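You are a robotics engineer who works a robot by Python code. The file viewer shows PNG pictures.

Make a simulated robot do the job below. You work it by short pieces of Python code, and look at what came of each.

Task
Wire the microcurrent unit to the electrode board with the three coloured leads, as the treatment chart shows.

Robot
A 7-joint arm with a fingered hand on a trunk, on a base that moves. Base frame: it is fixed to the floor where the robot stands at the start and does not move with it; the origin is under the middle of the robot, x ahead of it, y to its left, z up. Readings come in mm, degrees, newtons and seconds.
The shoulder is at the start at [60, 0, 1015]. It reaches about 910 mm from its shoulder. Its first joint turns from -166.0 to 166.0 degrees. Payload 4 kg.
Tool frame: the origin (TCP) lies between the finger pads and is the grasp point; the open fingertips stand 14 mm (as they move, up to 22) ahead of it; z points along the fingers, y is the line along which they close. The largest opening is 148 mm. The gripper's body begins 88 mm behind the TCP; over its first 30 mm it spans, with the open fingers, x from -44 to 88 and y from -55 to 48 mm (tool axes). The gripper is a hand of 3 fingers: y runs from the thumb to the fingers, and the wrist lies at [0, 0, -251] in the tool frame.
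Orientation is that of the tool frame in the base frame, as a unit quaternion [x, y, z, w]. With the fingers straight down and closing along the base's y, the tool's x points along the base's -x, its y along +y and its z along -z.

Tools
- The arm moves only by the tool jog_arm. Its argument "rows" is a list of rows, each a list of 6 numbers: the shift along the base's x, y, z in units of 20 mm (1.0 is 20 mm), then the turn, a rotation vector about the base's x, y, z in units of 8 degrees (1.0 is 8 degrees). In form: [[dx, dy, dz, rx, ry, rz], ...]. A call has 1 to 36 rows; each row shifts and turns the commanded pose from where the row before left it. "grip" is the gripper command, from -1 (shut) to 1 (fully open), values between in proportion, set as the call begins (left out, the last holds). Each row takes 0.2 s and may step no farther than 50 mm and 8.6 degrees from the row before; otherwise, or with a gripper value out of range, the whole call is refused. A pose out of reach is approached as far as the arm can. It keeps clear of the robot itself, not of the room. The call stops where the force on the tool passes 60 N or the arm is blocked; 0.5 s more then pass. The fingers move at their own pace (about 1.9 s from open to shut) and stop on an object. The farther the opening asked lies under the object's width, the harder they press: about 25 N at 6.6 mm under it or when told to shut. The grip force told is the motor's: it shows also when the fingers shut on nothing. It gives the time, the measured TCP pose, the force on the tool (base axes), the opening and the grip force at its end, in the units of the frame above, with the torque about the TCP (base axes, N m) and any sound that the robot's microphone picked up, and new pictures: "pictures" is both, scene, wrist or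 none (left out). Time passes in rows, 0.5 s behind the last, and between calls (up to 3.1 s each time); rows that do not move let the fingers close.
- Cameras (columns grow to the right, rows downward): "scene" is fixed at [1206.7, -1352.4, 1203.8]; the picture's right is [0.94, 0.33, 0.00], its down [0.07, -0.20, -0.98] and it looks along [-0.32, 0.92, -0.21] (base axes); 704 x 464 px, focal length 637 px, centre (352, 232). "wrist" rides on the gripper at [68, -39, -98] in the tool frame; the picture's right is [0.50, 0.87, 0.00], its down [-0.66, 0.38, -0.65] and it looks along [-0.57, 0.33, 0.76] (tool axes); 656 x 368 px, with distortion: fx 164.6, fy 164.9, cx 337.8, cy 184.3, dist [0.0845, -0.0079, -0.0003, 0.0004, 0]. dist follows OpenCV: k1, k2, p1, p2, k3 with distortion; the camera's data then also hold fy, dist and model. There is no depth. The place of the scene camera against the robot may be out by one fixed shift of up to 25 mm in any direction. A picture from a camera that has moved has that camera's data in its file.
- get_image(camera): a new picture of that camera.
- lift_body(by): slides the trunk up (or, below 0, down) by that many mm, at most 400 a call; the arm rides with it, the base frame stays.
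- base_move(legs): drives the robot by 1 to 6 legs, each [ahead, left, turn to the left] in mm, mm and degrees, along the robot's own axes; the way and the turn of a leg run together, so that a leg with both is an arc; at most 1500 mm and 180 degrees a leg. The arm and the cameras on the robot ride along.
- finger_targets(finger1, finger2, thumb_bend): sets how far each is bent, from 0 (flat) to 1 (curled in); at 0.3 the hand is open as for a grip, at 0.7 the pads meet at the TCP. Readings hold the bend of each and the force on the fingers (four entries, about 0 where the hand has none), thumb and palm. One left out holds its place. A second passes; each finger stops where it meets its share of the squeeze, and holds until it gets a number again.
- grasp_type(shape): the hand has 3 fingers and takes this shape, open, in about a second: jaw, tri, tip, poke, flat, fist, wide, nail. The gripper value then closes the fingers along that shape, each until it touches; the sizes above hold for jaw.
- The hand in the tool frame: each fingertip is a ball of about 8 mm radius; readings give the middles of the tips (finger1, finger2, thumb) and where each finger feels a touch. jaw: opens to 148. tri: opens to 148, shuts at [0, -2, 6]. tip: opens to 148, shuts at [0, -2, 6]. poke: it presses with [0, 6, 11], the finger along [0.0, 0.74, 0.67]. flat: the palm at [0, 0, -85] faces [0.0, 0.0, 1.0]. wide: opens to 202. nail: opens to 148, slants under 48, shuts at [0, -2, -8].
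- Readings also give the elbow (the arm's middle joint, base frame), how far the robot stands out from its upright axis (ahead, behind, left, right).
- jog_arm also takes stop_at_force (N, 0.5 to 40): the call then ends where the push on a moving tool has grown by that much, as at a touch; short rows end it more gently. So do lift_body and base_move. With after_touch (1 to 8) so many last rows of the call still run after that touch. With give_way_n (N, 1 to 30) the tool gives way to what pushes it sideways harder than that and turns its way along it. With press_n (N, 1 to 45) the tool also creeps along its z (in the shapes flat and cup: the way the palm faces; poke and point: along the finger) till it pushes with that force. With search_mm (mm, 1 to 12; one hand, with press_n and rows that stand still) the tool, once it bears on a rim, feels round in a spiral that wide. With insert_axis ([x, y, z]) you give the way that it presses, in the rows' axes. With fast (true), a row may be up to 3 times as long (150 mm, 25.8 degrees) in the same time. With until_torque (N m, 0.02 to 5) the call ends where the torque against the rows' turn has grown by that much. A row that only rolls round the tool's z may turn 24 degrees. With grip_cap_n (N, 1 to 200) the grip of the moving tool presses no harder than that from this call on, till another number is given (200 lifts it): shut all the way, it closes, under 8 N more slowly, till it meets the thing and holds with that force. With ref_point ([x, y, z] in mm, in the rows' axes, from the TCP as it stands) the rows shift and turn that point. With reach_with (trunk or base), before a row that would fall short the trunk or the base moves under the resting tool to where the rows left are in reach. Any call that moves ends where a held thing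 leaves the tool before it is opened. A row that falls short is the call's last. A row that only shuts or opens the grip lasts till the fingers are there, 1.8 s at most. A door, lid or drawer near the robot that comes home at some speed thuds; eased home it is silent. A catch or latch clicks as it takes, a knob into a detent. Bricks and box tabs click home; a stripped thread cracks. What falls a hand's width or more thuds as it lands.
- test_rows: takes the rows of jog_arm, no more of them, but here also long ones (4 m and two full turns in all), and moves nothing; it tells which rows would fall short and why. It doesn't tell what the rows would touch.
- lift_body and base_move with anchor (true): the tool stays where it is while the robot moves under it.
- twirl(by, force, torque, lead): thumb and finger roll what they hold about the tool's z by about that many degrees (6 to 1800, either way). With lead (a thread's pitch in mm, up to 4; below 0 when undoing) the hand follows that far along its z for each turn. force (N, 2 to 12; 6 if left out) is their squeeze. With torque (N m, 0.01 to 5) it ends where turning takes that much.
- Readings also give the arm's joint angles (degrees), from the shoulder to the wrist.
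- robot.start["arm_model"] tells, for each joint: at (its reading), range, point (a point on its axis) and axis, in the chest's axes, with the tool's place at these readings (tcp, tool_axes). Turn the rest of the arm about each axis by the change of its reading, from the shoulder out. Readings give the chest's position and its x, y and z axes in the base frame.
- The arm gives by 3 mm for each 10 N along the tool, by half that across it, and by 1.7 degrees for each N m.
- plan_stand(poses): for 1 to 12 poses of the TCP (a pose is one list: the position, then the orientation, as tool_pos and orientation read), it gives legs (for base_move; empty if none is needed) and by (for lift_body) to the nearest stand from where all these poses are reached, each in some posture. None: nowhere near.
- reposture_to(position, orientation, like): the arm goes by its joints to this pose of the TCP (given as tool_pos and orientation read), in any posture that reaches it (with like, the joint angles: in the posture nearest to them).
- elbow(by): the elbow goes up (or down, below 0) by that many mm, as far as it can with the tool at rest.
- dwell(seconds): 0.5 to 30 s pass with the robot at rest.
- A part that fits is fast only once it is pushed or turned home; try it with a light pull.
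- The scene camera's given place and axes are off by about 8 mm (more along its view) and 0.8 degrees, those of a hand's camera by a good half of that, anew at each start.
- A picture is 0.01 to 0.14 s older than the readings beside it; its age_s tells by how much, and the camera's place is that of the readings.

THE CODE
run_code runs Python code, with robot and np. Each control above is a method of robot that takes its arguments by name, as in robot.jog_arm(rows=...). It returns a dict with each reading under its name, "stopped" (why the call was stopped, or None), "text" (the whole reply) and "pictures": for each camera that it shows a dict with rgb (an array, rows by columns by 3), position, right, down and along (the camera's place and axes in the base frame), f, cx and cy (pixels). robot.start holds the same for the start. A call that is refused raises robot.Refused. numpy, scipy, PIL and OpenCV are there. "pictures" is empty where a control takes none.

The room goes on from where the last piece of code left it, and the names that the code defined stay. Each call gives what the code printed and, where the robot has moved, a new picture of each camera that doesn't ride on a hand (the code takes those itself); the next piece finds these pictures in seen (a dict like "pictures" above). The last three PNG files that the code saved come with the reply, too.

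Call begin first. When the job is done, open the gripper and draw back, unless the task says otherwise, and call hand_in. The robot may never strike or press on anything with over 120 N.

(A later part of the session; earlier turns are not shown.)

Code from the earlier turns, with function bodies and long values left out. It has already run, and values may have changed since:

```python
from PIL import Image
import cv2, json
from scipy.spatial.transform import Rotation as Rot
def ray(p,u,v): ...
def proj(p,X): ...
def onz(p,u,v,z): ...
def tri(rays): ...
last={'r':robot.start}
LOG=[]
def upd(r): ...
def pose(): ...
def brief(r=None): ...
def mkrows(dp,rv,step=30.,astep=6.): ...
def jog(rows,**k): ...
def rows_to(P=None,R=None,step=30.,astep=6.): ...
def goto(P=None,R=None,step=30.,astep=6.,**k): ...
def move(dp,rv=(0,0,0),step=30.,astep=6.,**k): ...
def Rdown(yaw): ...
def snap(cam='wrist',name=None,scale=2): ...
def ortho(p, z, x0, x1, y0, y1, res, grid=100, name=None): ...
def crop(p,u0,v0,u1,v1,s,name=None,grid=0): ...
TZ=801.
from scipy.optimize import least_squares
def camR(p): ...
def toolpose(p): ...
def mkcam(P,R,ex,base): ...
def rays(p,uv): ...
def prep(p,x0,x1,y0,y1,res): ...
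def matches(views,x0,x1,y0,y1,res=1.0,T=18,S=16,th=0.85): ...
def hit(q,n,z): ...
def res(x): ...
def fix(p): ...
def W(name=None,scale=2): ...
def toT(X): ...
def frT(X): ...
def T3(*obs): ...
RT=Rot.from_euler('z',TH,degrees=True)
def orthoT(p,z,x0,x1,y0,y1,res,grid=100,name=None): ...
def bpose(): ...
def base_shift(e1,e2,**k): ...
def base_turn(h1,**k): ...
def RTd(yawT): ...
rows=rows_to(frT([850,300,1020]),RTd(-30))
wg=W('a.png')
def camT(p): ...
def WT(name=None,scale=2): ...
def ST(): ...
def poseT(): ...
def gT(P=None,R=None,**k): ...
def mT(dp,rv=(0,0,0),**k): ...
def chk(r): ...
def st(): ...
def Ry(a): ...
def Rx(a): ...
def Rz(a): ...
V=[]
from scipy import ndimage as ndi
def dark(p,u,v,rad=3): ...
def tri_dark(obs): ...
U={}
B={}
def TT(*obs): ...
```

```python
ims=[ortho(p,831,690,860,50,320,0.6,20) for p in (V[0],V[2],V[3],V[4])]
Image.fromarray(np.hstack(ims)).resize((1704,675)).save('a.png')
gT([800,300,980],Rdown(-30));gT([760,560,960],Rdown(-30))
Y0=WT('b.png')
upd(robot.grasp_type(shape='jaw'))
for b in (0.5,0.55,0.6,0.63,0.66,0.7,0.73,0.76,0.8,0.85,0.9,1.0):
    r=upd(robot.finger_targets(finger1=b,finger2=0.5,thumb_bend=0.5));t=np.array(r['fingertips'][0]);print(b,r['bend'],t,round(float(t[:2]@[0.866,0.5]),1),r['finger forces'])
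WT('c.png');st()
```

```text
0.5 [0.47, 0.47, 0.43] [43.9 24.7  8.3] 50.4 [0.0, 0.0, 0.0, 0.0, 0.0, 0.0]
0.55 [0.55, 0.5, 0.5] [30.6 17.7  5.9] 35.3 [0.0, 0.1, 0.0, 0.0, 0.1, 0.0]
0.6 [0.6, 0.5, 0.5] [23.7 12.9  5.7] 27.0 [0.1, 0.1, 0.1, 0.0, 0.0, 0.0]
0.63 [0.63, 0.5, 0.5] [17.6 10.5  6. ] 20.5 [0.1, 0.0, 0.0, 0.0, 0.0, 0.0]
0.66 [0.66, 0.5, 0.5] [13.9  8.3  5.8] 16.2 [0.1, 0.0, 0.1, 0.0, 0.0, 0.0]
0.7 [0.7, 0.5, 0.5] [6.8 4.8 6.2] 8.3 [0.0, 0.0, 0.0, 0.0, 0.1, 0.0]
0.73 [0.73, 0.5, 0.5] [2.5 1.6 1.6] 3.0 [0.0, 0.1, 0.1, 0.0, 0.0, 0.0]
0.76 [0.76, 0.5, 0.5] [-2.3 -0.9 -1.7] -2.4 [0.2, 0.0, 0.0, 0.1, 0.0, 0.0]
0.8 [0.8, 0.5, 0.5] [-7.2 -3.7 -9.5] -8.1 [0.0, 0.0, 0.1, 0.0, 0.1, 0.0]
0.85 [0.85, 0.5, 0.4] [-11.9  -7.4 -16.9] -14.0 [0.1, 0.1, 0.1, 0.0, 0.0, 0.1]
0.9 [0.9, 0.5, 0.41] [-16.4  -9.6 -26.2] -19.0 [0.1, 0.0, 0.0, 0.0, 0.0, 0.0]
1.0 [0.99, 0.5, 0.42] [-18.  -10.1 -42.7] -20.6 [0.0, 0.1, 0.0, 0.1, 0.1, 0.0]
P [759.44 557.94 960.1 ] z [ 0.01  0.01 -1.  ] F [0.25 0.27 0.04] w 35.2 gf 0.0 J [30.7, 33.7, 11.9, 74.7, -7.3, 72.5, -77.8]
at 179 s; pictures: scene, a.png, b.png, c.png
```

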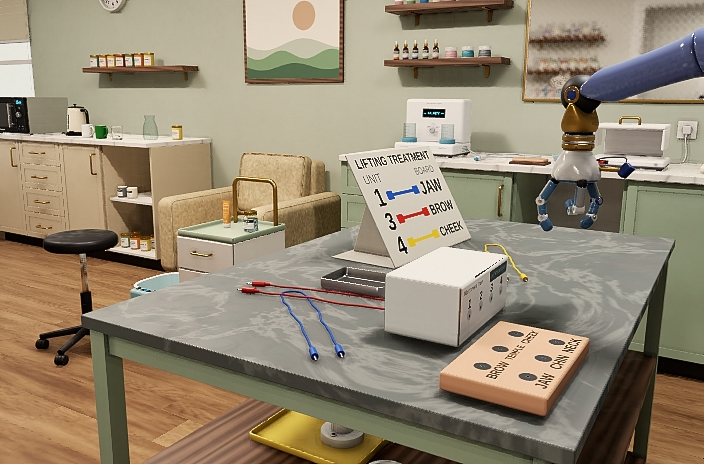

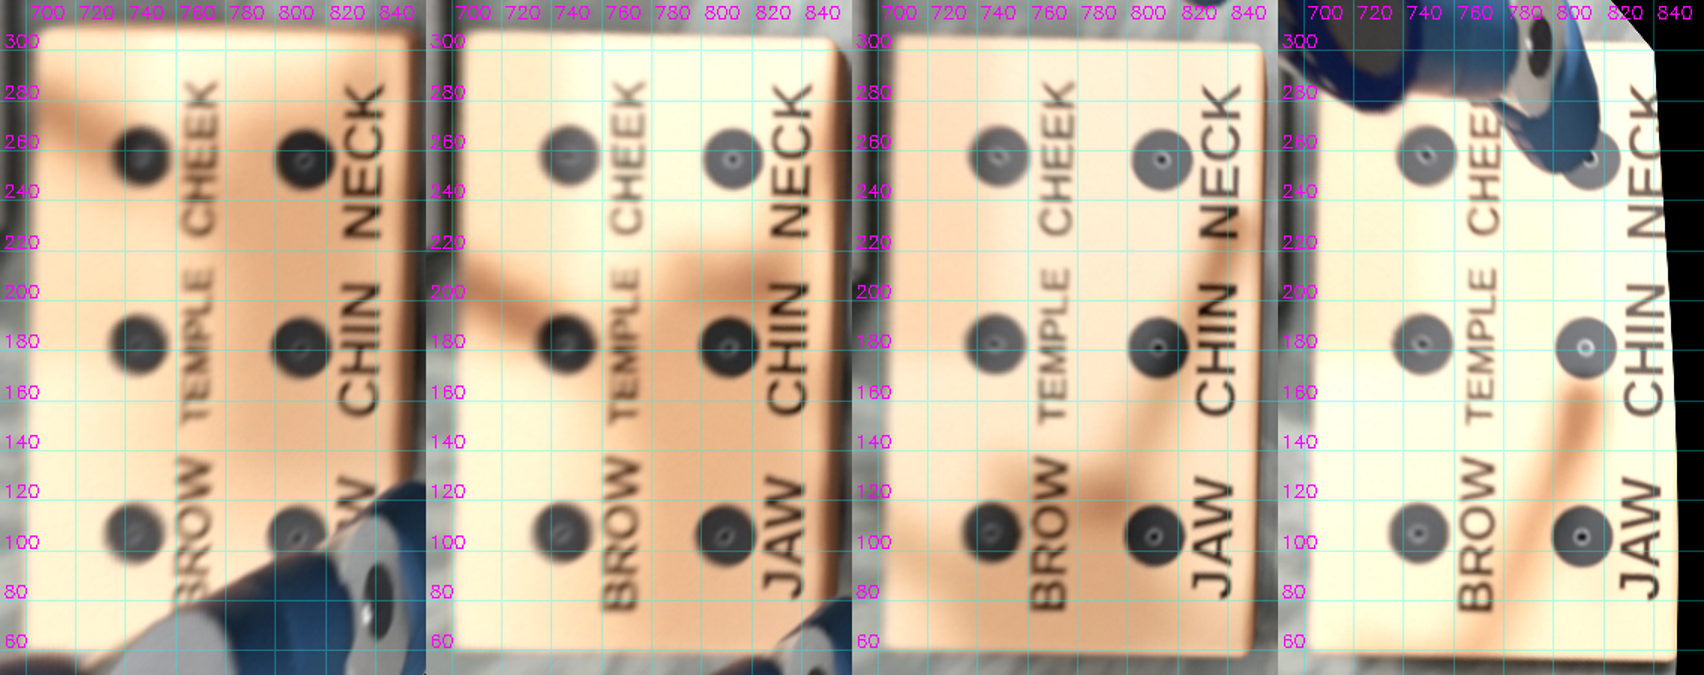

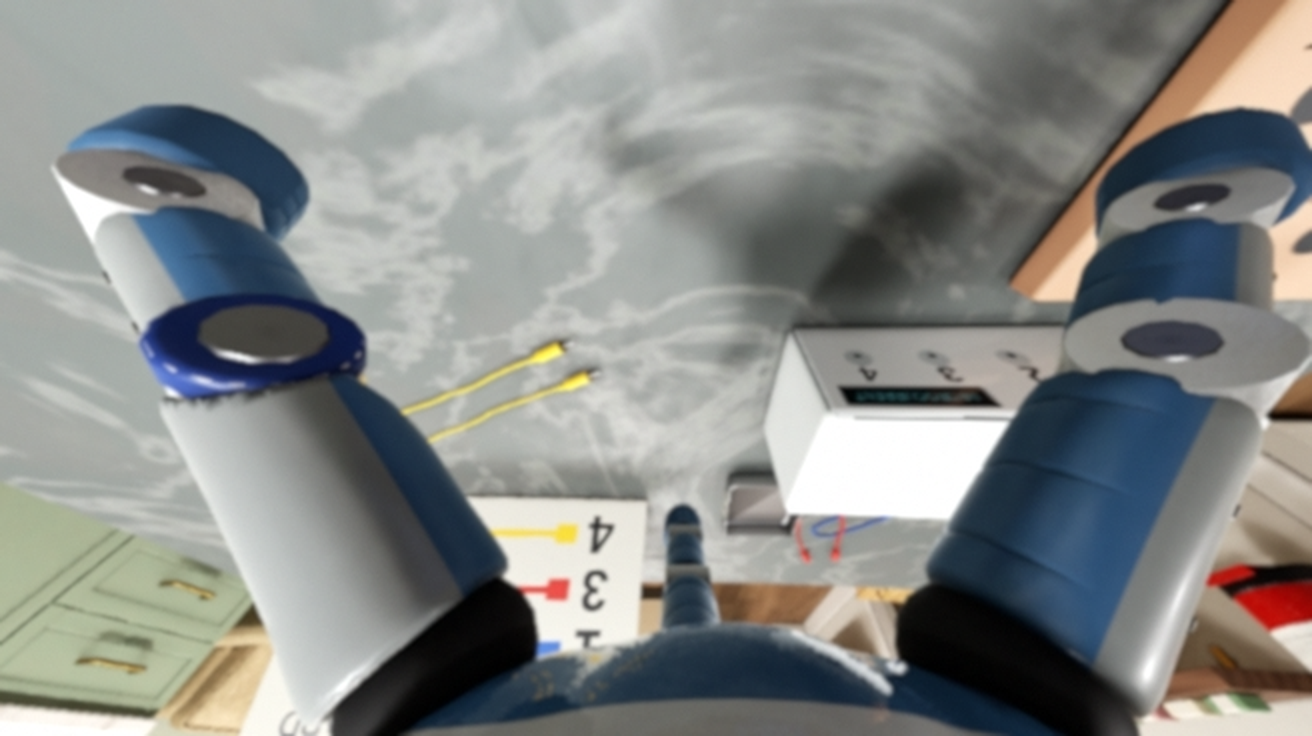

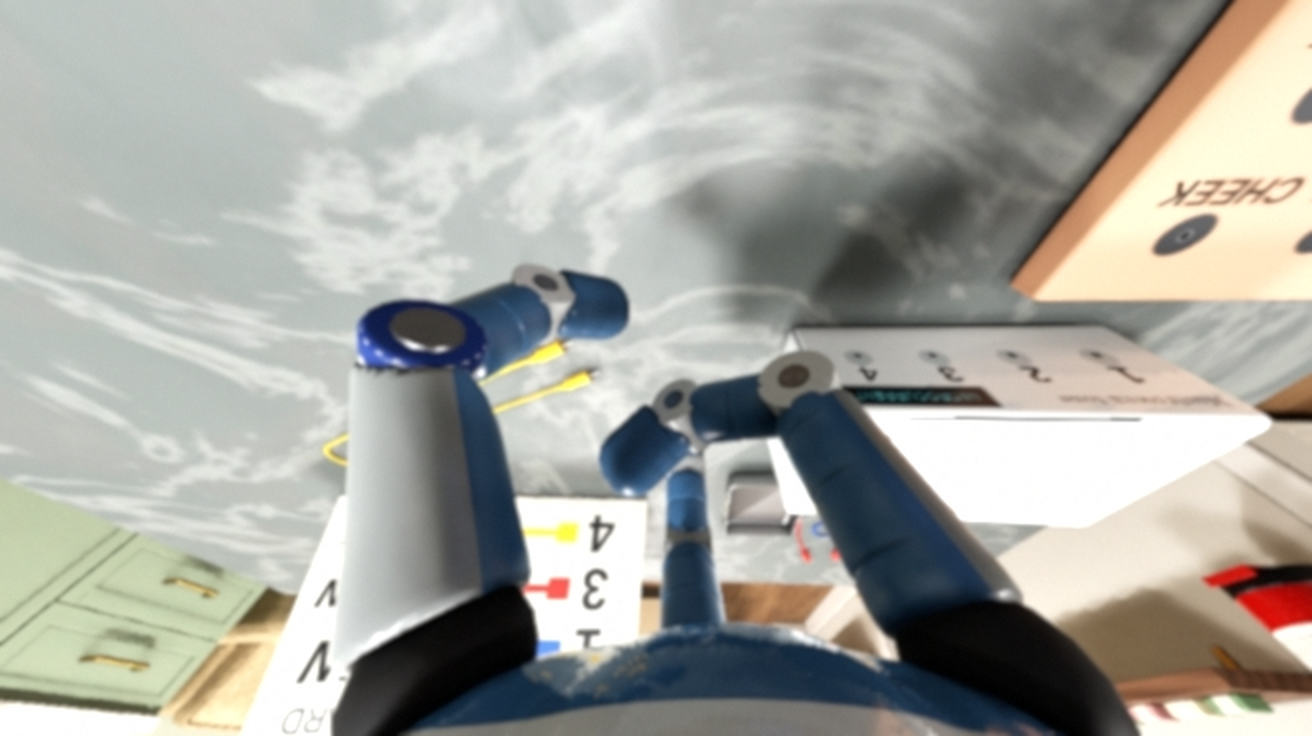

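```python
U={k:np.array([669.,256.5+55*(k-1),848.]) for k in (1,2,3,4)}
B={'BROW':np.array([745.5,107.3,831.5]),'JAW':np.array([810.5,105.7,831.5]),'CHEEK':np.array([748,258,831.5])}
def ft(**k):
    r=upd(robot.finger_targets(**k));print(k,'->',r['bend'],r['fingertips'],r['finger forces'],r['grip_width'],r['grip_force'],r['stopped']);return r
ims=[]
def both():
    s=ST();u,v=proj(s,poseT()[0]).astype(int);w=WT()
    ims.append(np.hstack([crop(s,u-60,v-90,u+60,v+30,4),crop(w,220,80,460,240,3)]))
ft(finger2=0.6,thumb_bend=0.6);ft(finger2=0.6,thumb_bend=0.6);both()
ft(finger2=0.66,thumb_bend=0.66);ft(finger2=0.66,thumb_bend=0.66);both()
ft(finger2=0.5,thumb_bend=0.5);ft(finger1=0.5);ft(thumb_bend=1.0);ft(thumb_bend=1.0)
ft(finger1=0.66,finger2=0.66);both()
Image.fromarray(np.vstack(ims)).save('a.png')
```

```text
{'finger2': 0.6, 'thumb_bend': 0.6} -> [1.0, 0.6, 0.61] [[-17.5, -10.1, -45.0], [-22.9, 13.1, 5.2], [0.0, -17.4, -1.8]] [0.1, 0.0, 0.1, 0.0, 0.1, 0.0] 32.0 0.1 None
{'finger2': 0.6, 'thumb_bend': 0.6} -> [1.0, 0.6, 0.61] [[-17.5, -10.1, -45.0], [-22.9, 13.1, 5.2], [0.0, -17.4, -1.8]] [0.0, 0.0, 0.0, 0.1, 0.0, 0.1] 32.1 0.1 None
{'finger2': 0.66, 'thumb_bend': 0.66} -> [1.0, 0.66, 0.67] [[-17.5, -10.1, -45.0], [-14.2, 7.9, 6.2], [-0.4, -8.9, -0.8]] [0.1, 0.1, 0.1, 0.0, 0.1, 0.1] 32.9 0.0 None
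{'finger2': 0.66, 'thumb_bend': 0.66} -> [1.0, 0.66, 0.67] [[-17.5, -10.1, -45.0], [-14.2, 7.9, 6.2], [-0.4, -8.9, -0.8]] [0.0, 0.1, 0.1, 0.0, 0.0, 0.0] 32.9 0.1 None
{'finger2': 0.5, 'thumb_bend': 0.5} -> [1.0, 0.5, 0.41] [[-17.5, -10.1, -45.0], [-37.8, 22.3, 6.4], [0.7, -35.4, 0.1]] [0.1, 0.1, 0.1, 0.0, 0.0, 0.0] 39.6 0.2 None
{'finger1': 0.5} -> [0.71, 0.5, 0.42] [[11.8, 7.3, -4.0], [-37.8, 22.3, 6.4], [-0.2, -33.0, -2.7]] [0.1, 0.0, 0.0, 0.1, 0.0, 0.0] 26.7 0.0 None
{'thumb_bend': 1.0} -> [0.5, 0.5, 0.9] [[38.9, 22.1, 6.1], [-37.8, 22.3, 6.4], [0.4, 19.0, -21.6]] [0.1, 0.0, 0.0, 0.0, 0.0, 0.0] 32.7 0.1 None
{'thumb_bend': 1.0} -> [0.5, 0.5, 1.0] [[38.9, 22.1, 6.1], [-37.8, 22.3, 6.4], [-0.6, 28.3, -40.0]] [0.0, 0.0, 0.1, 0.0, 0.0, 0.0] 44.9 0.1 None
{'finger1': 0.66, 'finger2': 0.66} -> [0.65, 0.65, 1.0] [[12.9, 7.9, 6.0], [-13.9, 7.9, 5.3], [0.0, 28.9, -38.1]] [0.0, 0.0, 0.1, 0.0, 0.0, 0.0] 35.9 0.0 None
at 189 s; pictures: scene, a.png
```

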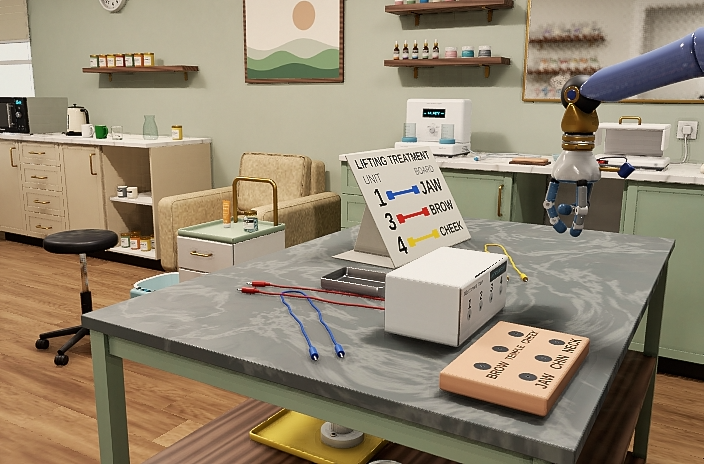

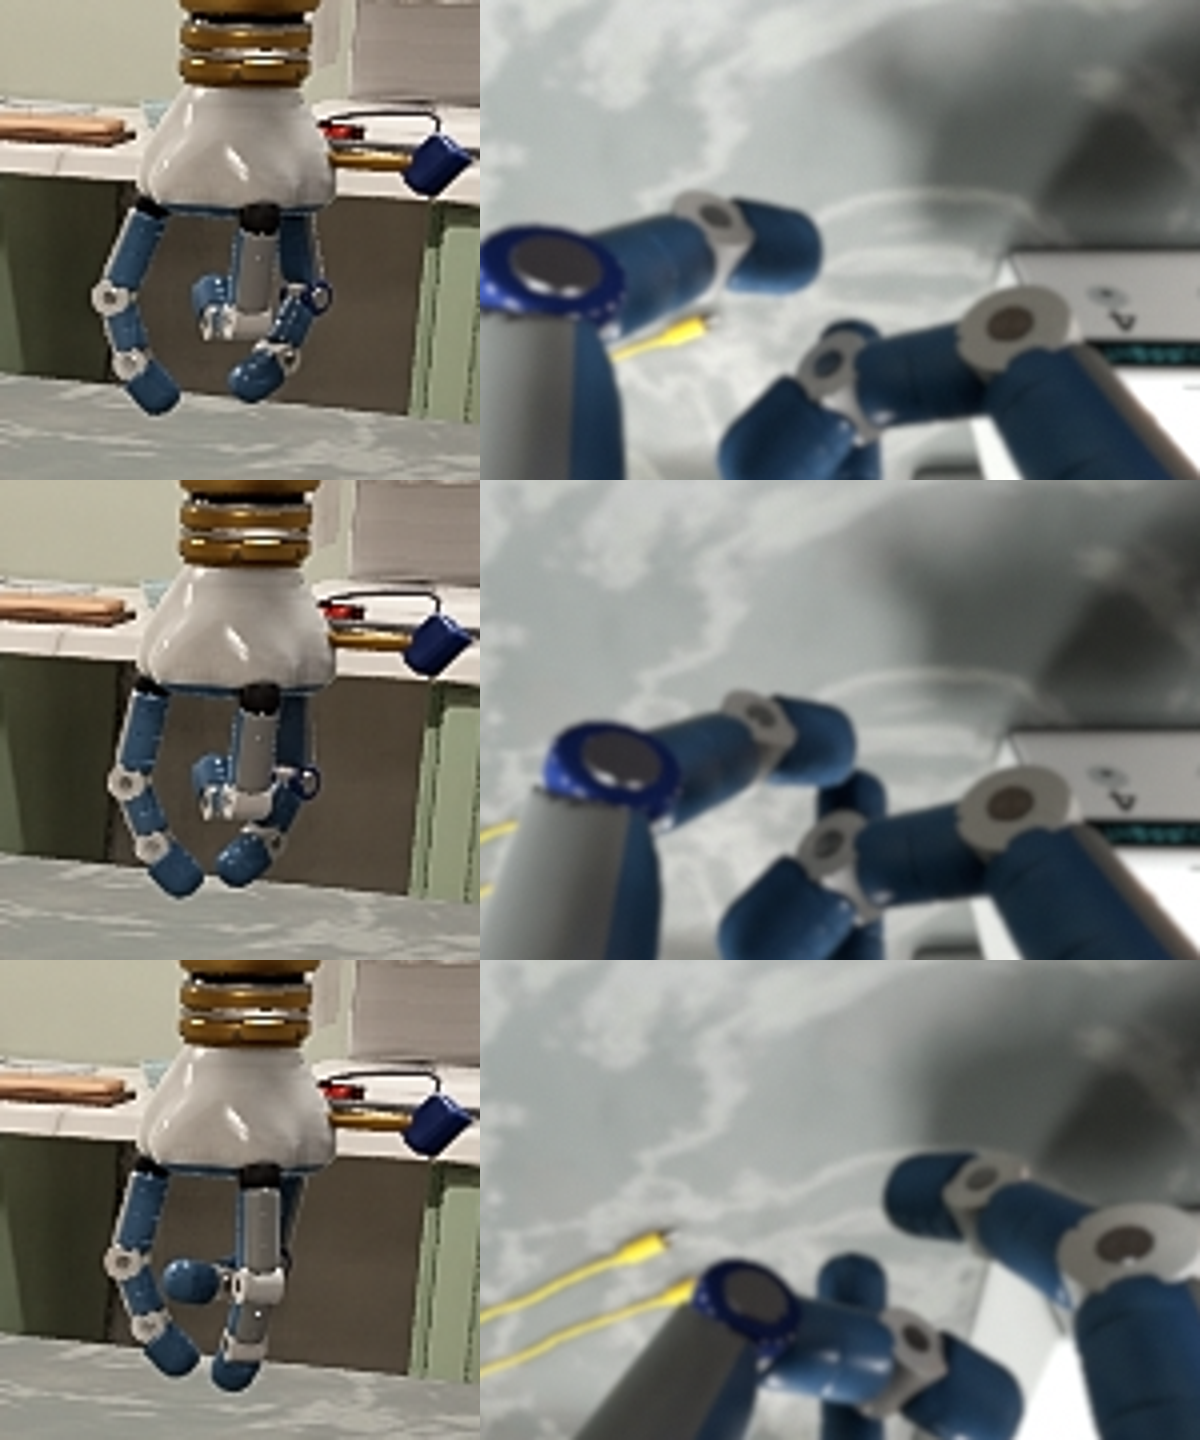

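```python
Yv=[]
gT([660,690,900],Rdown(-30));Yv.append(WT())
gT([640,690,860],Rdown(-60));upd(robot.dwell(seconds=0.5));Yv.append(WT())
gT([600,670,860],Rdown(-10));upd(robot.dwell(seconds=0.5));Yv.append(WT('b.png'));st()
Image.fromarray(np.hstack([ortho(p,807,570,690,620,740,0.25,10) for p in Yv])).save('a.png')
S1=ST()
crop(S1,440,260,600,400,8,'c.png',10);
```

```text
! out of reach, approached as far as the arm can: row 5 (row 5: the arm is stretched; short by 14.0 mm and 0.0 degrees)
   ! out of reach, approached as far as the arm can: row 1 (row 1: the arm is stretched; short by 12.0 mm and 5.0 degrees)
   ! out of reach, approached as far as the arm can: row 1 (row 1: the arm is stretched; short by 24.0 mm and 5.0 degrees)
P [683.16 660.93 911.2 ] z [-0.  0. -1.] F [ 0.24  0.07 -0.26] w 35.7 gf 0.1 J [30.1, 72.2, 10.4, 10.3, -10.2, 97.6, -87.1]
at 193 s; pictures: scene, b.png, a.png, c.png
```

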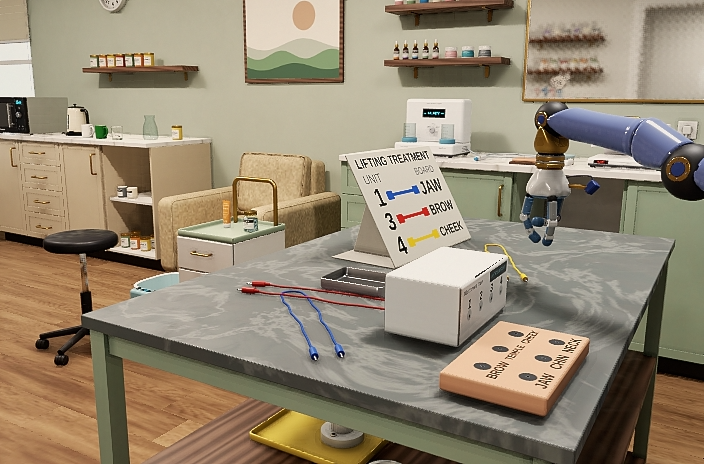

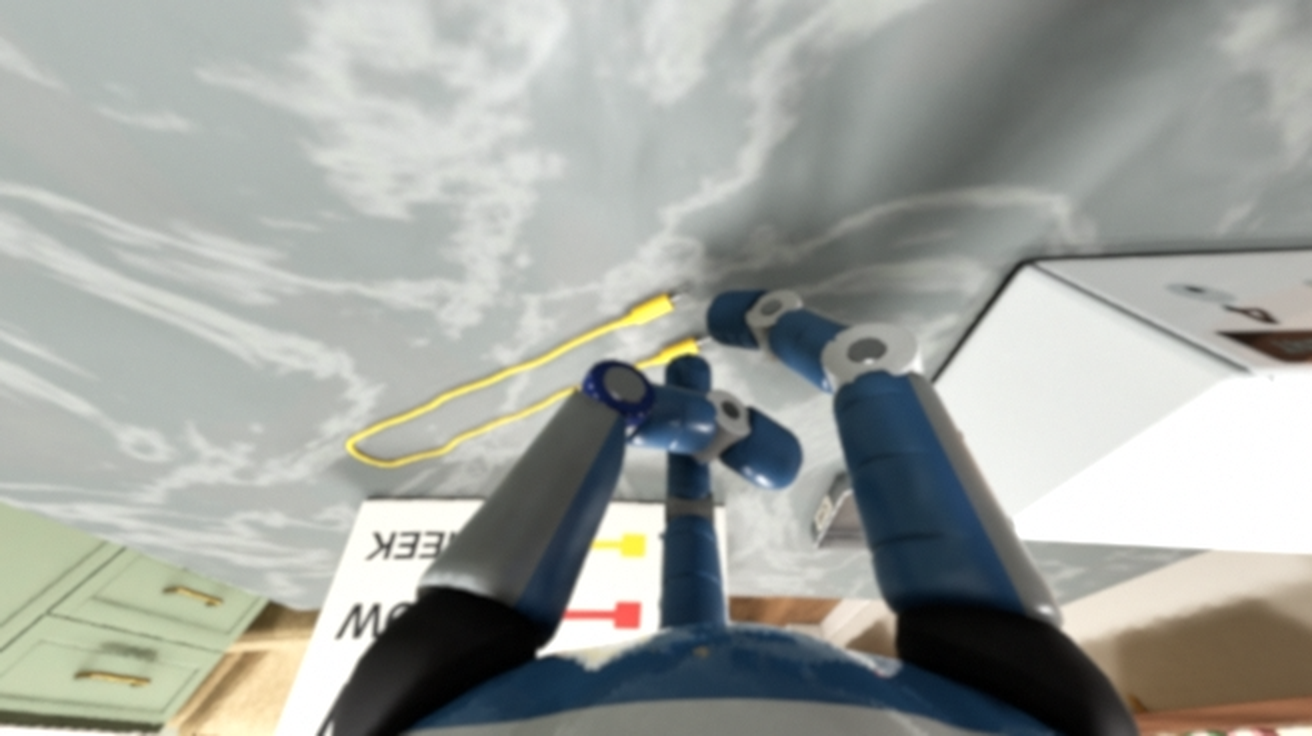

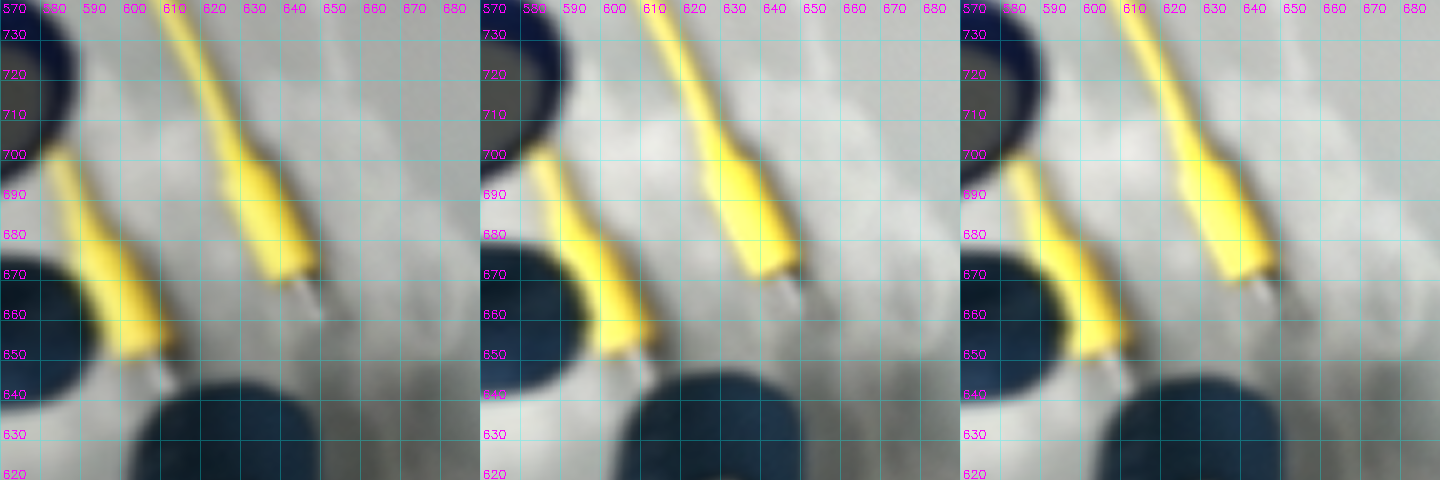

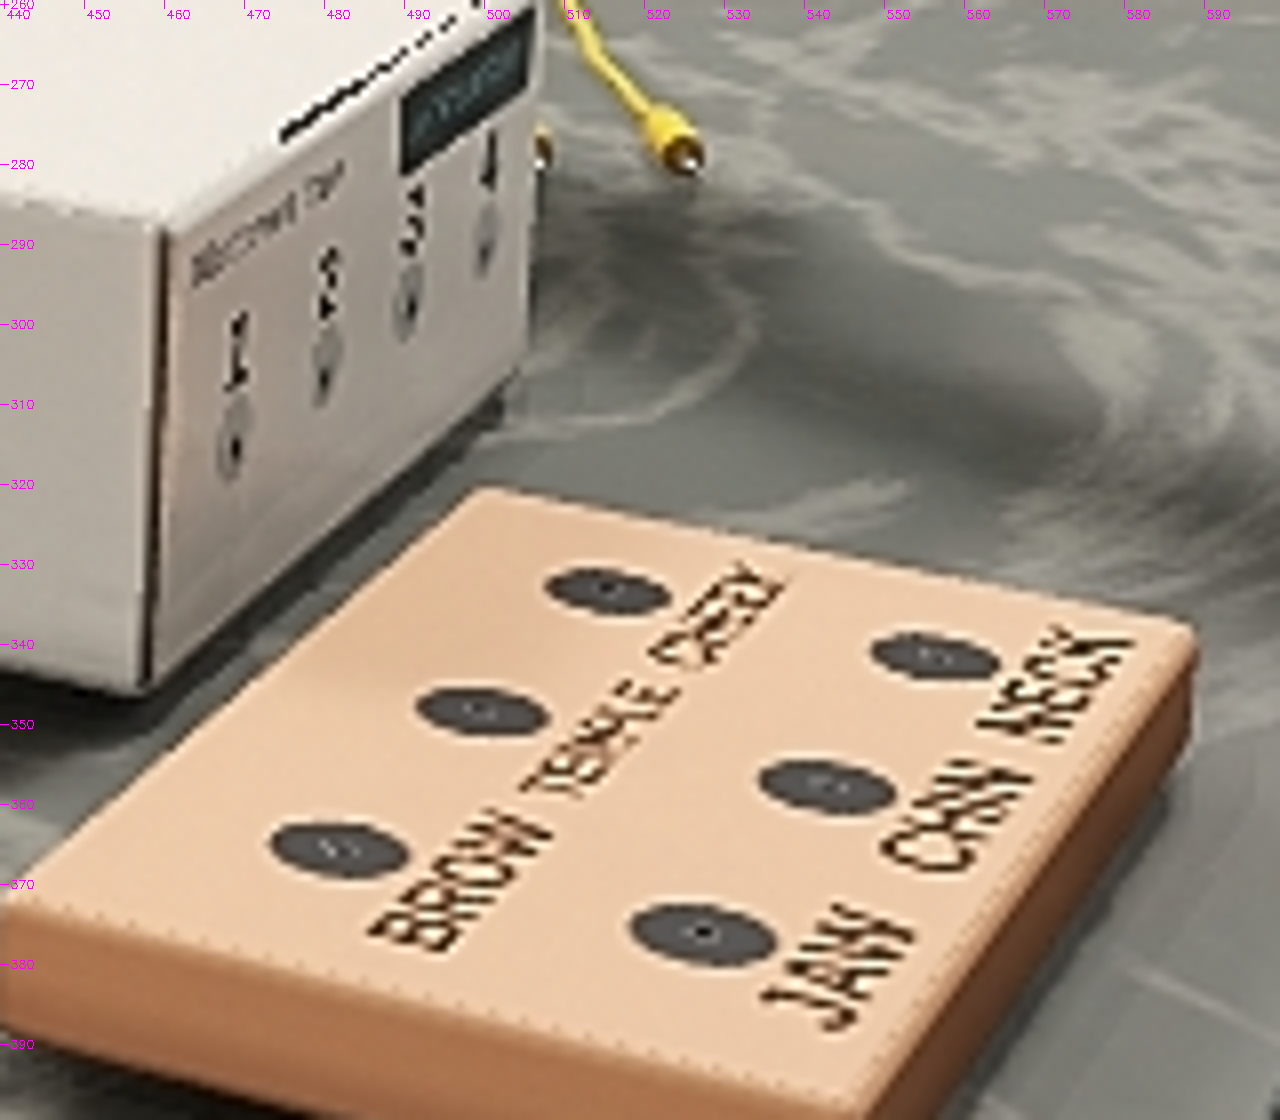

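```python
LM=[(B['BROW'],(482.0,365.75)),([746.7,182.6,831.5],(499.9,348.5)),(B['CHEEK'],(515.4,333.4)),(B['JAW'],(527.5,376.25)),([811.7,181,831.5],(542.9,357.9)),([813,256.4,831.5],(556.5,341.6)),
(U[1],(469,315.5)),(U[2],(480,306.75)),(U[3],(490.75,298)),([650.5,661,807],(526,279.75)),(toT([594.5,-201,807]),(247.9,289.6)),(toT([593,-151,807]),(258.5,283.3))]
def scam(x,s):
    q=dict(s);q['position']=s['position']+x[:3];R=Rot.from_rotvec(x[3:],degrees=True)
    for k in('right','down','along'): q[k]=R.apply(s[k])
    return q
def rs(x): return np.r_[(proj(scam(x,S1),[l[0] for l in LM])-np.array([l[1] for l in LM])).ravel()/0.5,x[:3]/15,x[3:]/0.8]
s=least_squares(rs,np.zeros(6));SX=s.x;print(SX,s.fun[:-6].reshape(-1,2).T*0.5)
def ST(): return scam(SX,camT(snap('scene')))
gT([850,560,1100],Rdown(-30));gT([1030,450,1130],Rdown(-30));st()
base_shift(1300,60);base_turn(136);
wh=WT('a.png');print(last['r']['stands out'])
```

```text
[ 4.11 12.02  0.1   0.53 -0.21 -0.18] [[ 0.08 -0.07  0.11 -0.21 -0.24 -0.32  0.26  0.61  0.29 -0.27  0.01 -0.22]
 [-0.07  0.    0.    0.23  0.05  0.14 -0.27 -0.47  0.06  0.07  0.22  0.03]]
P [1029.5   448.49 1129.6 ] z [-0. -0. -1.] F [-0.87  0.22  0.2 ] w 36.0 gf 0.0 J [40.0, -20.9, 10.4, 110.5, 3.9, 90.0, -89.6]
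base (array([1298.11,   57.29]), np.float64(180.0473065517287)) None [338.0, 301.0, 318.0, 276.0]
base (array([1298.18,   57.41]), np.float64(136.09687582102708)) None [338.0, 349.0, 318.0, 318.0]
[338.0, 349.0, 318.0, 318.0]
at 203 s; pictures: scene, a.png
```

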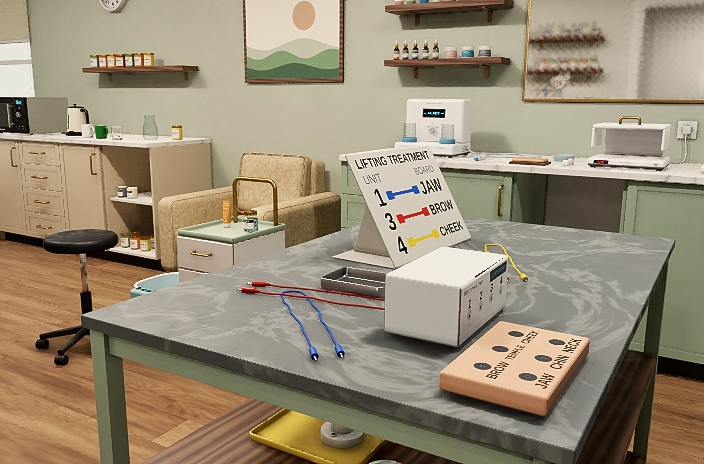

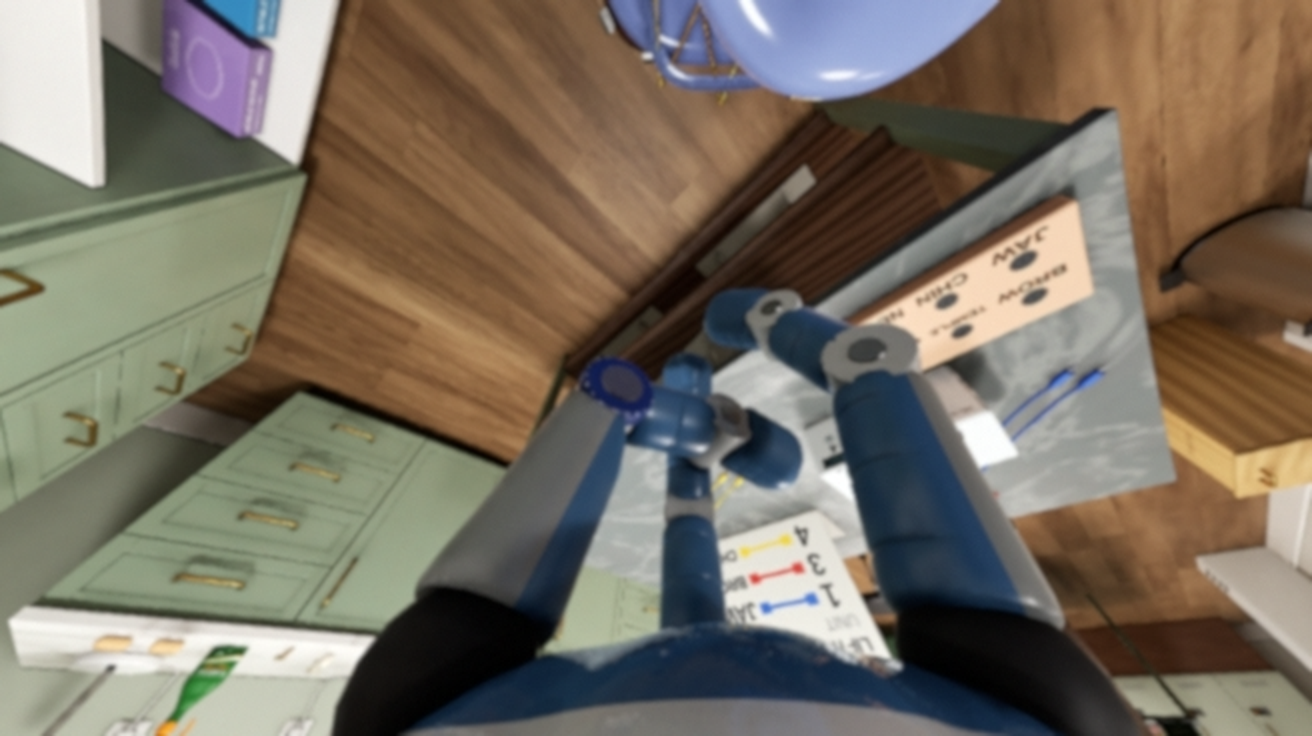

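```python
upd(robot.grasp_type(shape='wide'))
gT([1020,150,1130],Rdown(-10));gT([1020,-150,1130],Rdown(70));gT([1120,-270,1130],Rdown(115));st()
wi=WT('a.png');ortho(wi,0,600,2000,-1400,200,2,200,'b.png');
```

```text
P [1121.12 -267.3  1129.5 ] z [ 0.  0. -1.] F [-0.94  0.11 -0.3 ] w 201.7 gf 0.0 J [-49.8, 15.8, 79.5, 85.4, -15.6, 91.4, -120.3]
at 213 s; pictures: scene, a.png, b.png
```

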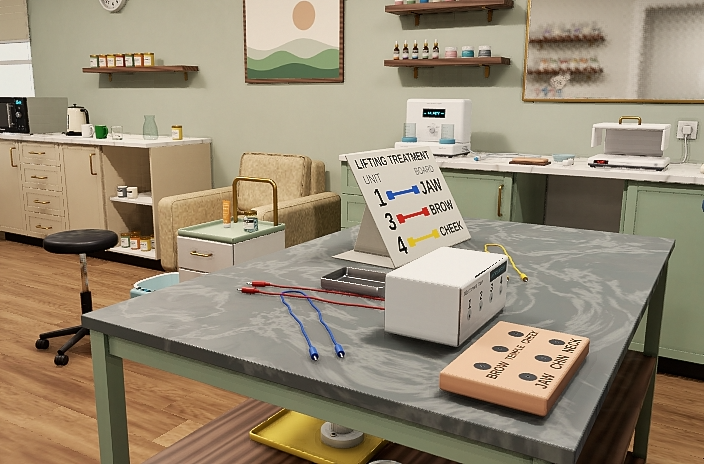

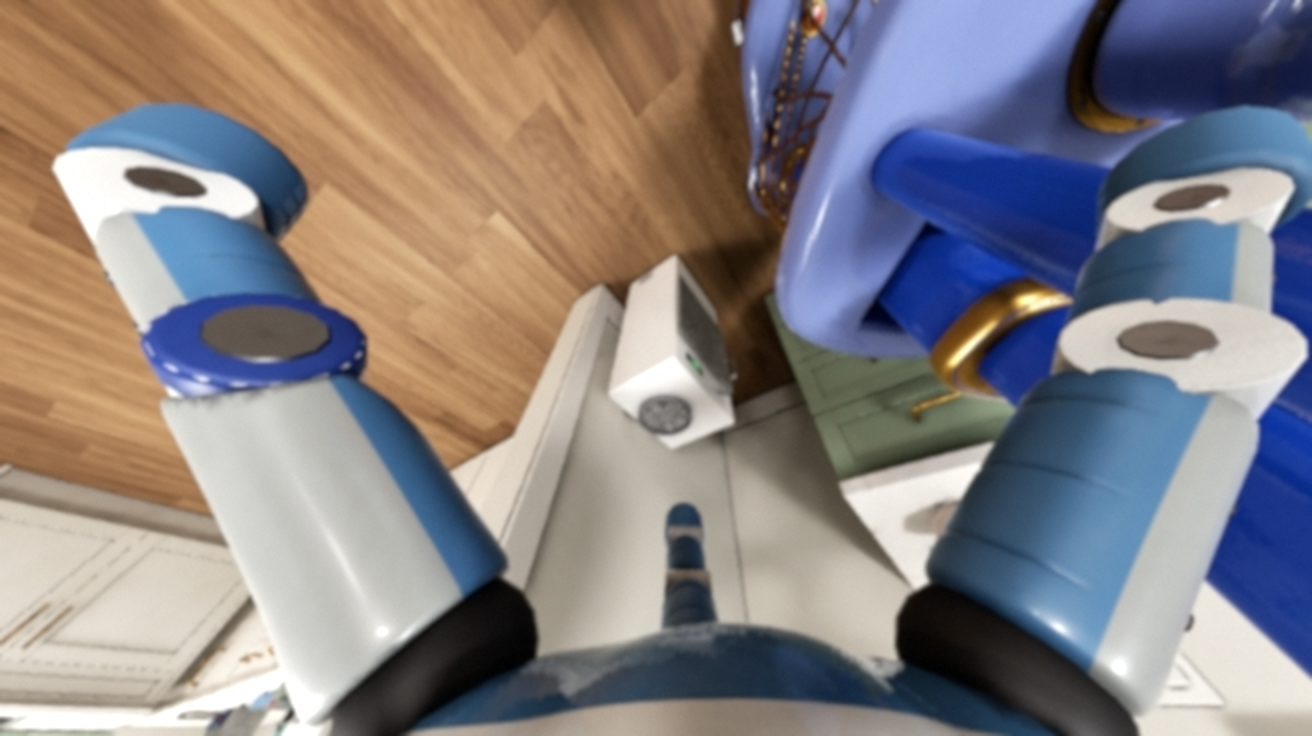

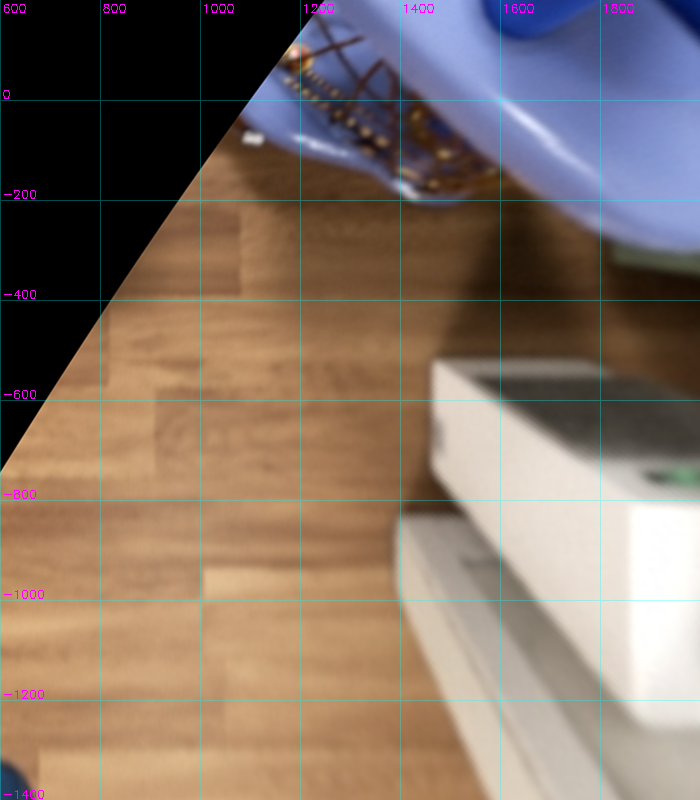

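```python
gT([1020,-150,1130],Rdown(70));gT([1020,150,1130],Rdown(-10));gT([1100,280,1130],Rdown(-50));st()
for p in [(1290,-40),(1245,-150),(1165,-248),(1030,-370),(850,-420)]:
    r=base_shift(*p)
    if r['stopped']: break
else:
    base_turn(90);base_shift(500,-370)
st()
```

```text
P [1096.88  279.61 1130.  ] z [ 0.    0.01 -1.  ] F [1.08 0.23 0.2 ] w 201.7 gf 0.1 J [19.5, -21.0, 10.0, 110.4, 3.3, 90.2, -93.9]
base (array([1289.81,  -40.27]), np.float64(136.0762182295826)) None [411.0, 320.0, 319.0, 318.0]
base (array([1243.13, -152.53]), np.float64(135.9856333252248)) None [412.0, 295.0, 319.0, 327.0]
base (array([1166.24, -246.77]), np.float64(135.8902960332618)) None [412.0, 300.0, 319.0, 310.0]
base (array([1029.33, -371.26]), np.float64(136.06351617283025)) None [412.0, 308.0, 318.0, 323.0]
base (array([ 850.59, -421.11]), np.float64(136.06351617283025)) None [412.0, 327.0, 319.0, 297.0]
base (array([ 850.79, -421.07]), np.float64(90.17094758469683)) None [412.0, 329.0, 318.0, 280.0]
base (array([ 494.1 , -368.68]), np.float64(90.07652067303091)) None [412.0, 339.0, 319.0, 306.0]
P [ 514.55  -68.57 1130.  ] z [ 0.  0. -1.] F [-0.69  0.36 -0.4 ] w 201.7 gf 0.0 J [19.5, -21.0, 9.9, 110.5, 3.3, 90.1, -94.1]
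at 233 s; pictures: scene
```

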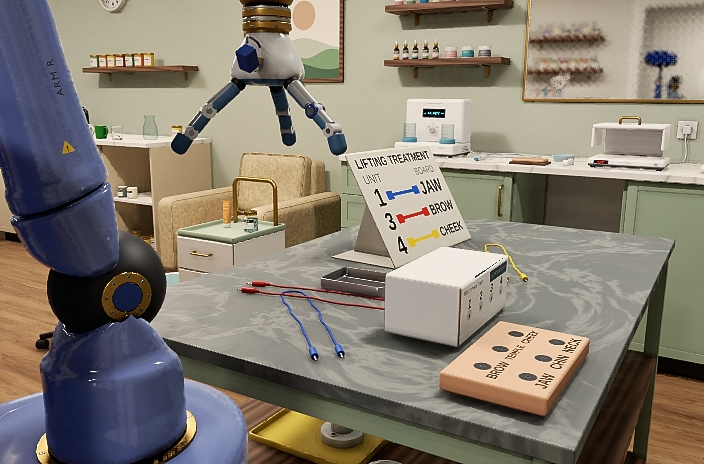

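```python
gT([500,60,950],Rdown(-90));
Bv=[]
for P,y in [([480,80,850],-75),([470,90,850],-110),([465,100,850],-45)]:
    gT(P,Rdown(y));upd(robot.dwell(seconds=0.5));Bv.append(WT())
st()
Image.fromarray(np.hstack([ortho(p,807,430,550,20,140,0.25,10) for p in Bv])).save('a.png')
def colmask(rgb,col):
    x=rgb.astype(float);R,G,Bl=x[...,0],x[...,1],x[...,2]
    if col=='blue': return np.clip(((Bl-G)/(Bl+25)-0.12)/0.3,0,1)
    if col=='red': return np.clip(((R-np.maximum(G,Bl))/(R+25)-0.1)/0.45,0,1)
    if col=='yellow': return np.clip(((np.minimum(R,G)-Bl)/(R+25)-0.08)/0.35,0,1)
def frame(a):
    a=np.array(a,float);a/=np.linalg.norm(a);h=np.cross(a,[0,0,1.]) if abs(a[2])<0.9 else np.cross(a,[1.,0,0]);h/=np.linalg.norm(h);return a,h,np.cross(a,h)
SEG=[(0,28,6),(28,38,3.5),(-12,0,1.6)]
def cylpts(S,a,s0,s1,r,n=16):
    a,h,k=frame(a);t=np.linspace(0,2*np.pi,n,endpoint=False);c=r*(np.outer(np.cos(t),h)+np.outer(np.sin(t),k))
    return np.r_[S-a*s0+c,S-a*s1+c]
def drawplug(p,S,a,half=30,s=8,extra=(),C=None):
    S=np.array(S,float);a=np.array(a,float)/np.linalg.norm(a)
    u,v=np.round(proj(p,S-a*8 if C is None else C)).astype(int);im=crop(p,u-half,v-half,u+half,v+half,s,None,10)
    f=lambda q:np.round((q-[u-half,v-half]+0.5)*s).astype(np.int32)
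    for s0,s1,r in SEG: cv2.polylines(im,[cv2.convexHull(f(proj(p,cylpts(S,a,s0,s1,r))))],True,(0,255,0),1)
    for X in extra: cv2.drawMarker(im,tuple(map(int,f(proj(p,X)))),(255,0,255),cv2.MARKER_CROSS,10,1)
    return im
def dirv(h,el=0): return np.array([np.cos(np.radians(h))*np.cos(np.radians(el)),np.sin(np.radians(h))*np.cos(np.radians(el)),np.sin(np.radians(el))])
def sil(p,S,a,box,ss=4,segs=None):
    u0,v0,u1,v1=box;im=np.zeros(((v1-v0)*ss,(u1-u0)*ss),np.uint8)
    for s0,s1,r in (segs or [SEG[0],SEG[1],(38,46,2.2)]):
        q=np.round(((proj(p,cylpts(S,a,s0,s1,r))-[u0,v0]+0.5)*ss-0.5)*16).astype(np.int32)
        cv2.fillConvexPoly(im,cv2.convexHull(q),255,cv2.LINE_AA,4)
    return cv2.resize(im.astype(np.float32)/255,(u1-u0,v1-v0),interpolation=cv2.INTER_AREA)
def fit_table(p,col,S,h):
    x=np.array([S[0],S[1],h],float);m=colmask(p['rgb'],col)
    for it in range(3):
        S=np.array([x[0],x[1],807.]);a=dirv(x[2]);q=proj(p,cylpts(S,a,-5,46,14));box=(*np.maximum(q.min(0).astype(int)-2,0),*np.minimum(q.max(0).astype(int)+3,[656,368]))
        w=sil(p,S,a,box,segs=[(-6,42,11)])>0.5;mm=m[box[1]:box[3],box[0]:box[2]]
        f=lambda y:((cv2.GaussianBlur(sil(p,np.array([x[0]+y[0],x[1]+y[1],807.]),dirv(x[2]+y[2]),box),(0,0),1.0)-mm)*w).ravel()
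        y=np.zeros(3)
        for k in range(8):
            J=np.stack([(f(y+d)-f(y-d))/0.8 for d in np.eye(3)*0.4],1);y=y-np.linalg.lstsq(J,f(y),rcond=None)[0]
        x=x+y
    return x
for S,h in [((487,62),-45),((516,92),-45)]:
    fs=[fit_table(p,'blue',S,h) for p in Bv];print(np.array(fs))
```

```text
P [463.61  99.92 851.1 ] z [ 0. -0. -1.] F [ 0.06 -0.04 -0.02] w 201.7 gf 0.0 J [15.7, 24.3, 23.8, 114.2, -13.8, 44.3, -118.7]
[[490.97  60.3  -48.23]
 [491.31  58.72 -47.35]
 [491.46  59.05 -48.38]]
[[520.02  90.1  -47.85]
 [520.4   88.73 -46.87]
 [520.44  89.34 -48.41]]
at 243 s; pictures: scene, a.png
```

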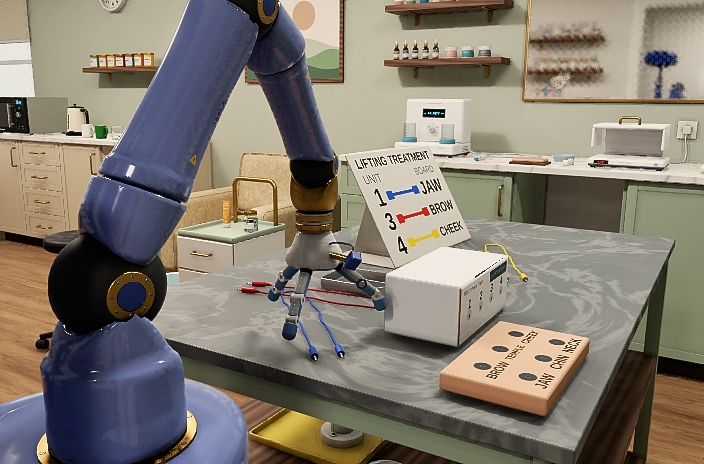

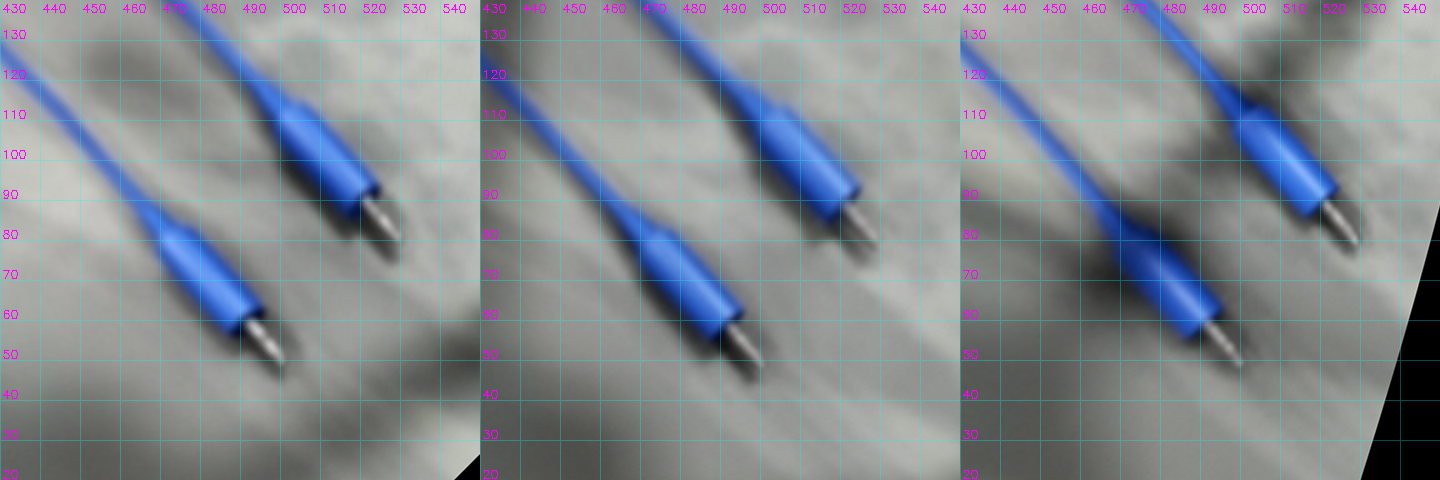

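```python
def Rgrasp(a,up,phi=45):
    a=np.array(a,float);up=np.array(up,float);c,s=np.cos(np.radians(phi)),np.sin(np.radians(phi))
    z=c*a-s*up;y=-s*a-c*up;return Rot.from_matrix(np.stack([np.cross(y,z),y,z],1))
CT=np.array([0,8.1,6.]);UP=np.array([0,0,1.])
def pick_pose(S,h,s=18,phi=45):
    a=dirv(h);R=Rgrasp(a,UP,phi);C=np.array([S[0],S[1],809.])-a*s;return C-R.apply(CT),R
def test(P,R):
    print(robot.test_rows(rows=rows_to(frT(P),RT*R,step=200,astep=30))['text'])
def pinchshape(b=0.635):
    upd(robot.grasp_type(shape='jaw'));jog([[0]*6]*6,grip=0)
    for i in range(3): upd(robot.finger_targets(finger1=0.5,finger2=0.5,thumb_bend=1.0))
    return ft(finger1=b,finger2=b)
gT([480,100,900],Rdown(-100))
pinchshape()
Pp,Rp=pick_pose((520.3,89.4),-47.7)
test(Pp+[0,0,50],Rp)
Ru=Rgrasp([-1,0,0],UP);Pu=U[1]+[40,0,0]
for P,R in [(Pp,Rp),(Pu,Ru)]: print(robot.plan_stand(poses=[list(map(float,np.r_[frT(P),(RT*R).as_quat()]))])['text'])
```

```text
{'finger1': 0.635, 'finger2': 0.635} -> [0.62, 0.62, 1.0] [[19.4, 10.5, 5.4], [-19.3, 11.1, 7.3], [0.6, 28.0, -37.5]] [0.1, 0.0, 0.1, 0.0, 0.0, 0.0] 36.7 0.1 None
every row is in reach
fingertips at the last pose, as now bent (base frame): [[864.0, -442.0, 856.0], [897.0, -424.0, 856.0], [859.0, -396.0, 876.0]]
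legs: [[75.0, 0.0, 0.0]]
by: 0.0
legs: [[75.0, -225.0, 0.0]]
by: 0.0
at 253 s; pictures: scene
```

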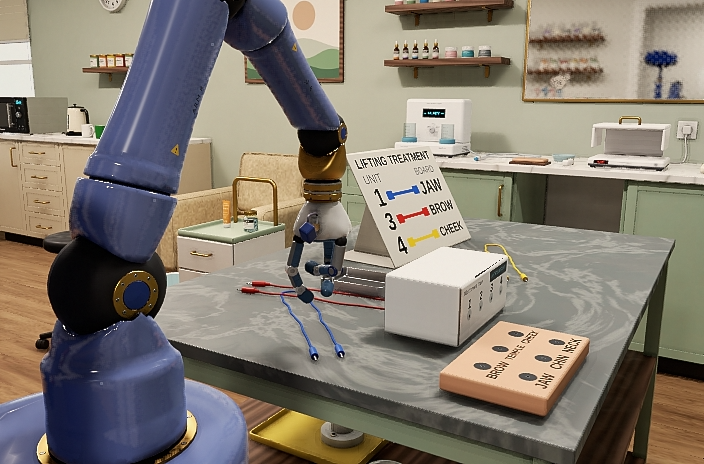

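```python
gT(Pp+[0,0,70],Rp,astep=5);st()
gT(Pp+[0,0,20],Rp,step=10);st()
upd(robot.dwell(seconds=0.5))
w=WT('a.png');s=ST()
S_,a_=np.array([520.3,89.4,807]),dirv(-47.7)
def tipsT():
    P,R=poseT();return P+R.apply(np.array(last['r']['fingertips']))
Image.fromarray(np.hstack([drawplug(w,S_,a_,50,6,tipsT()[:2]),drawplug(s,S_,a_,50,6,tipsT()[:2])])).save('b.png')
print(tipsT(),fit_table(w,'blue',S_,-47.7))
```

```text
P [508.31 100.73 888.6 ] z [ 0.48 -0.52 -0.71] F [-0.01 -0.41 -0.1 ] w 36.2 gf 0.1 J [-11.3, 45.5, -0.6, 80.0, -21.4, 94.2, -25.3]
P [508.12 102.12 838.7 ] z [ 0.47 -0.53 -0.71] F [-0.01  0.51 -0.1 ] w 36.2 gf 0.1 J [-11.1, 50.7, -0.5, 80.3, -21.2, 89.5, -23.7]
[[493.61  92.13 826.72]
 [519.02 116.8  827.52]
 [476.54 135.94 845.58]] [520.53  90.31 -46.92]
at 258 s; pictures: scene, a.png, b.png
```

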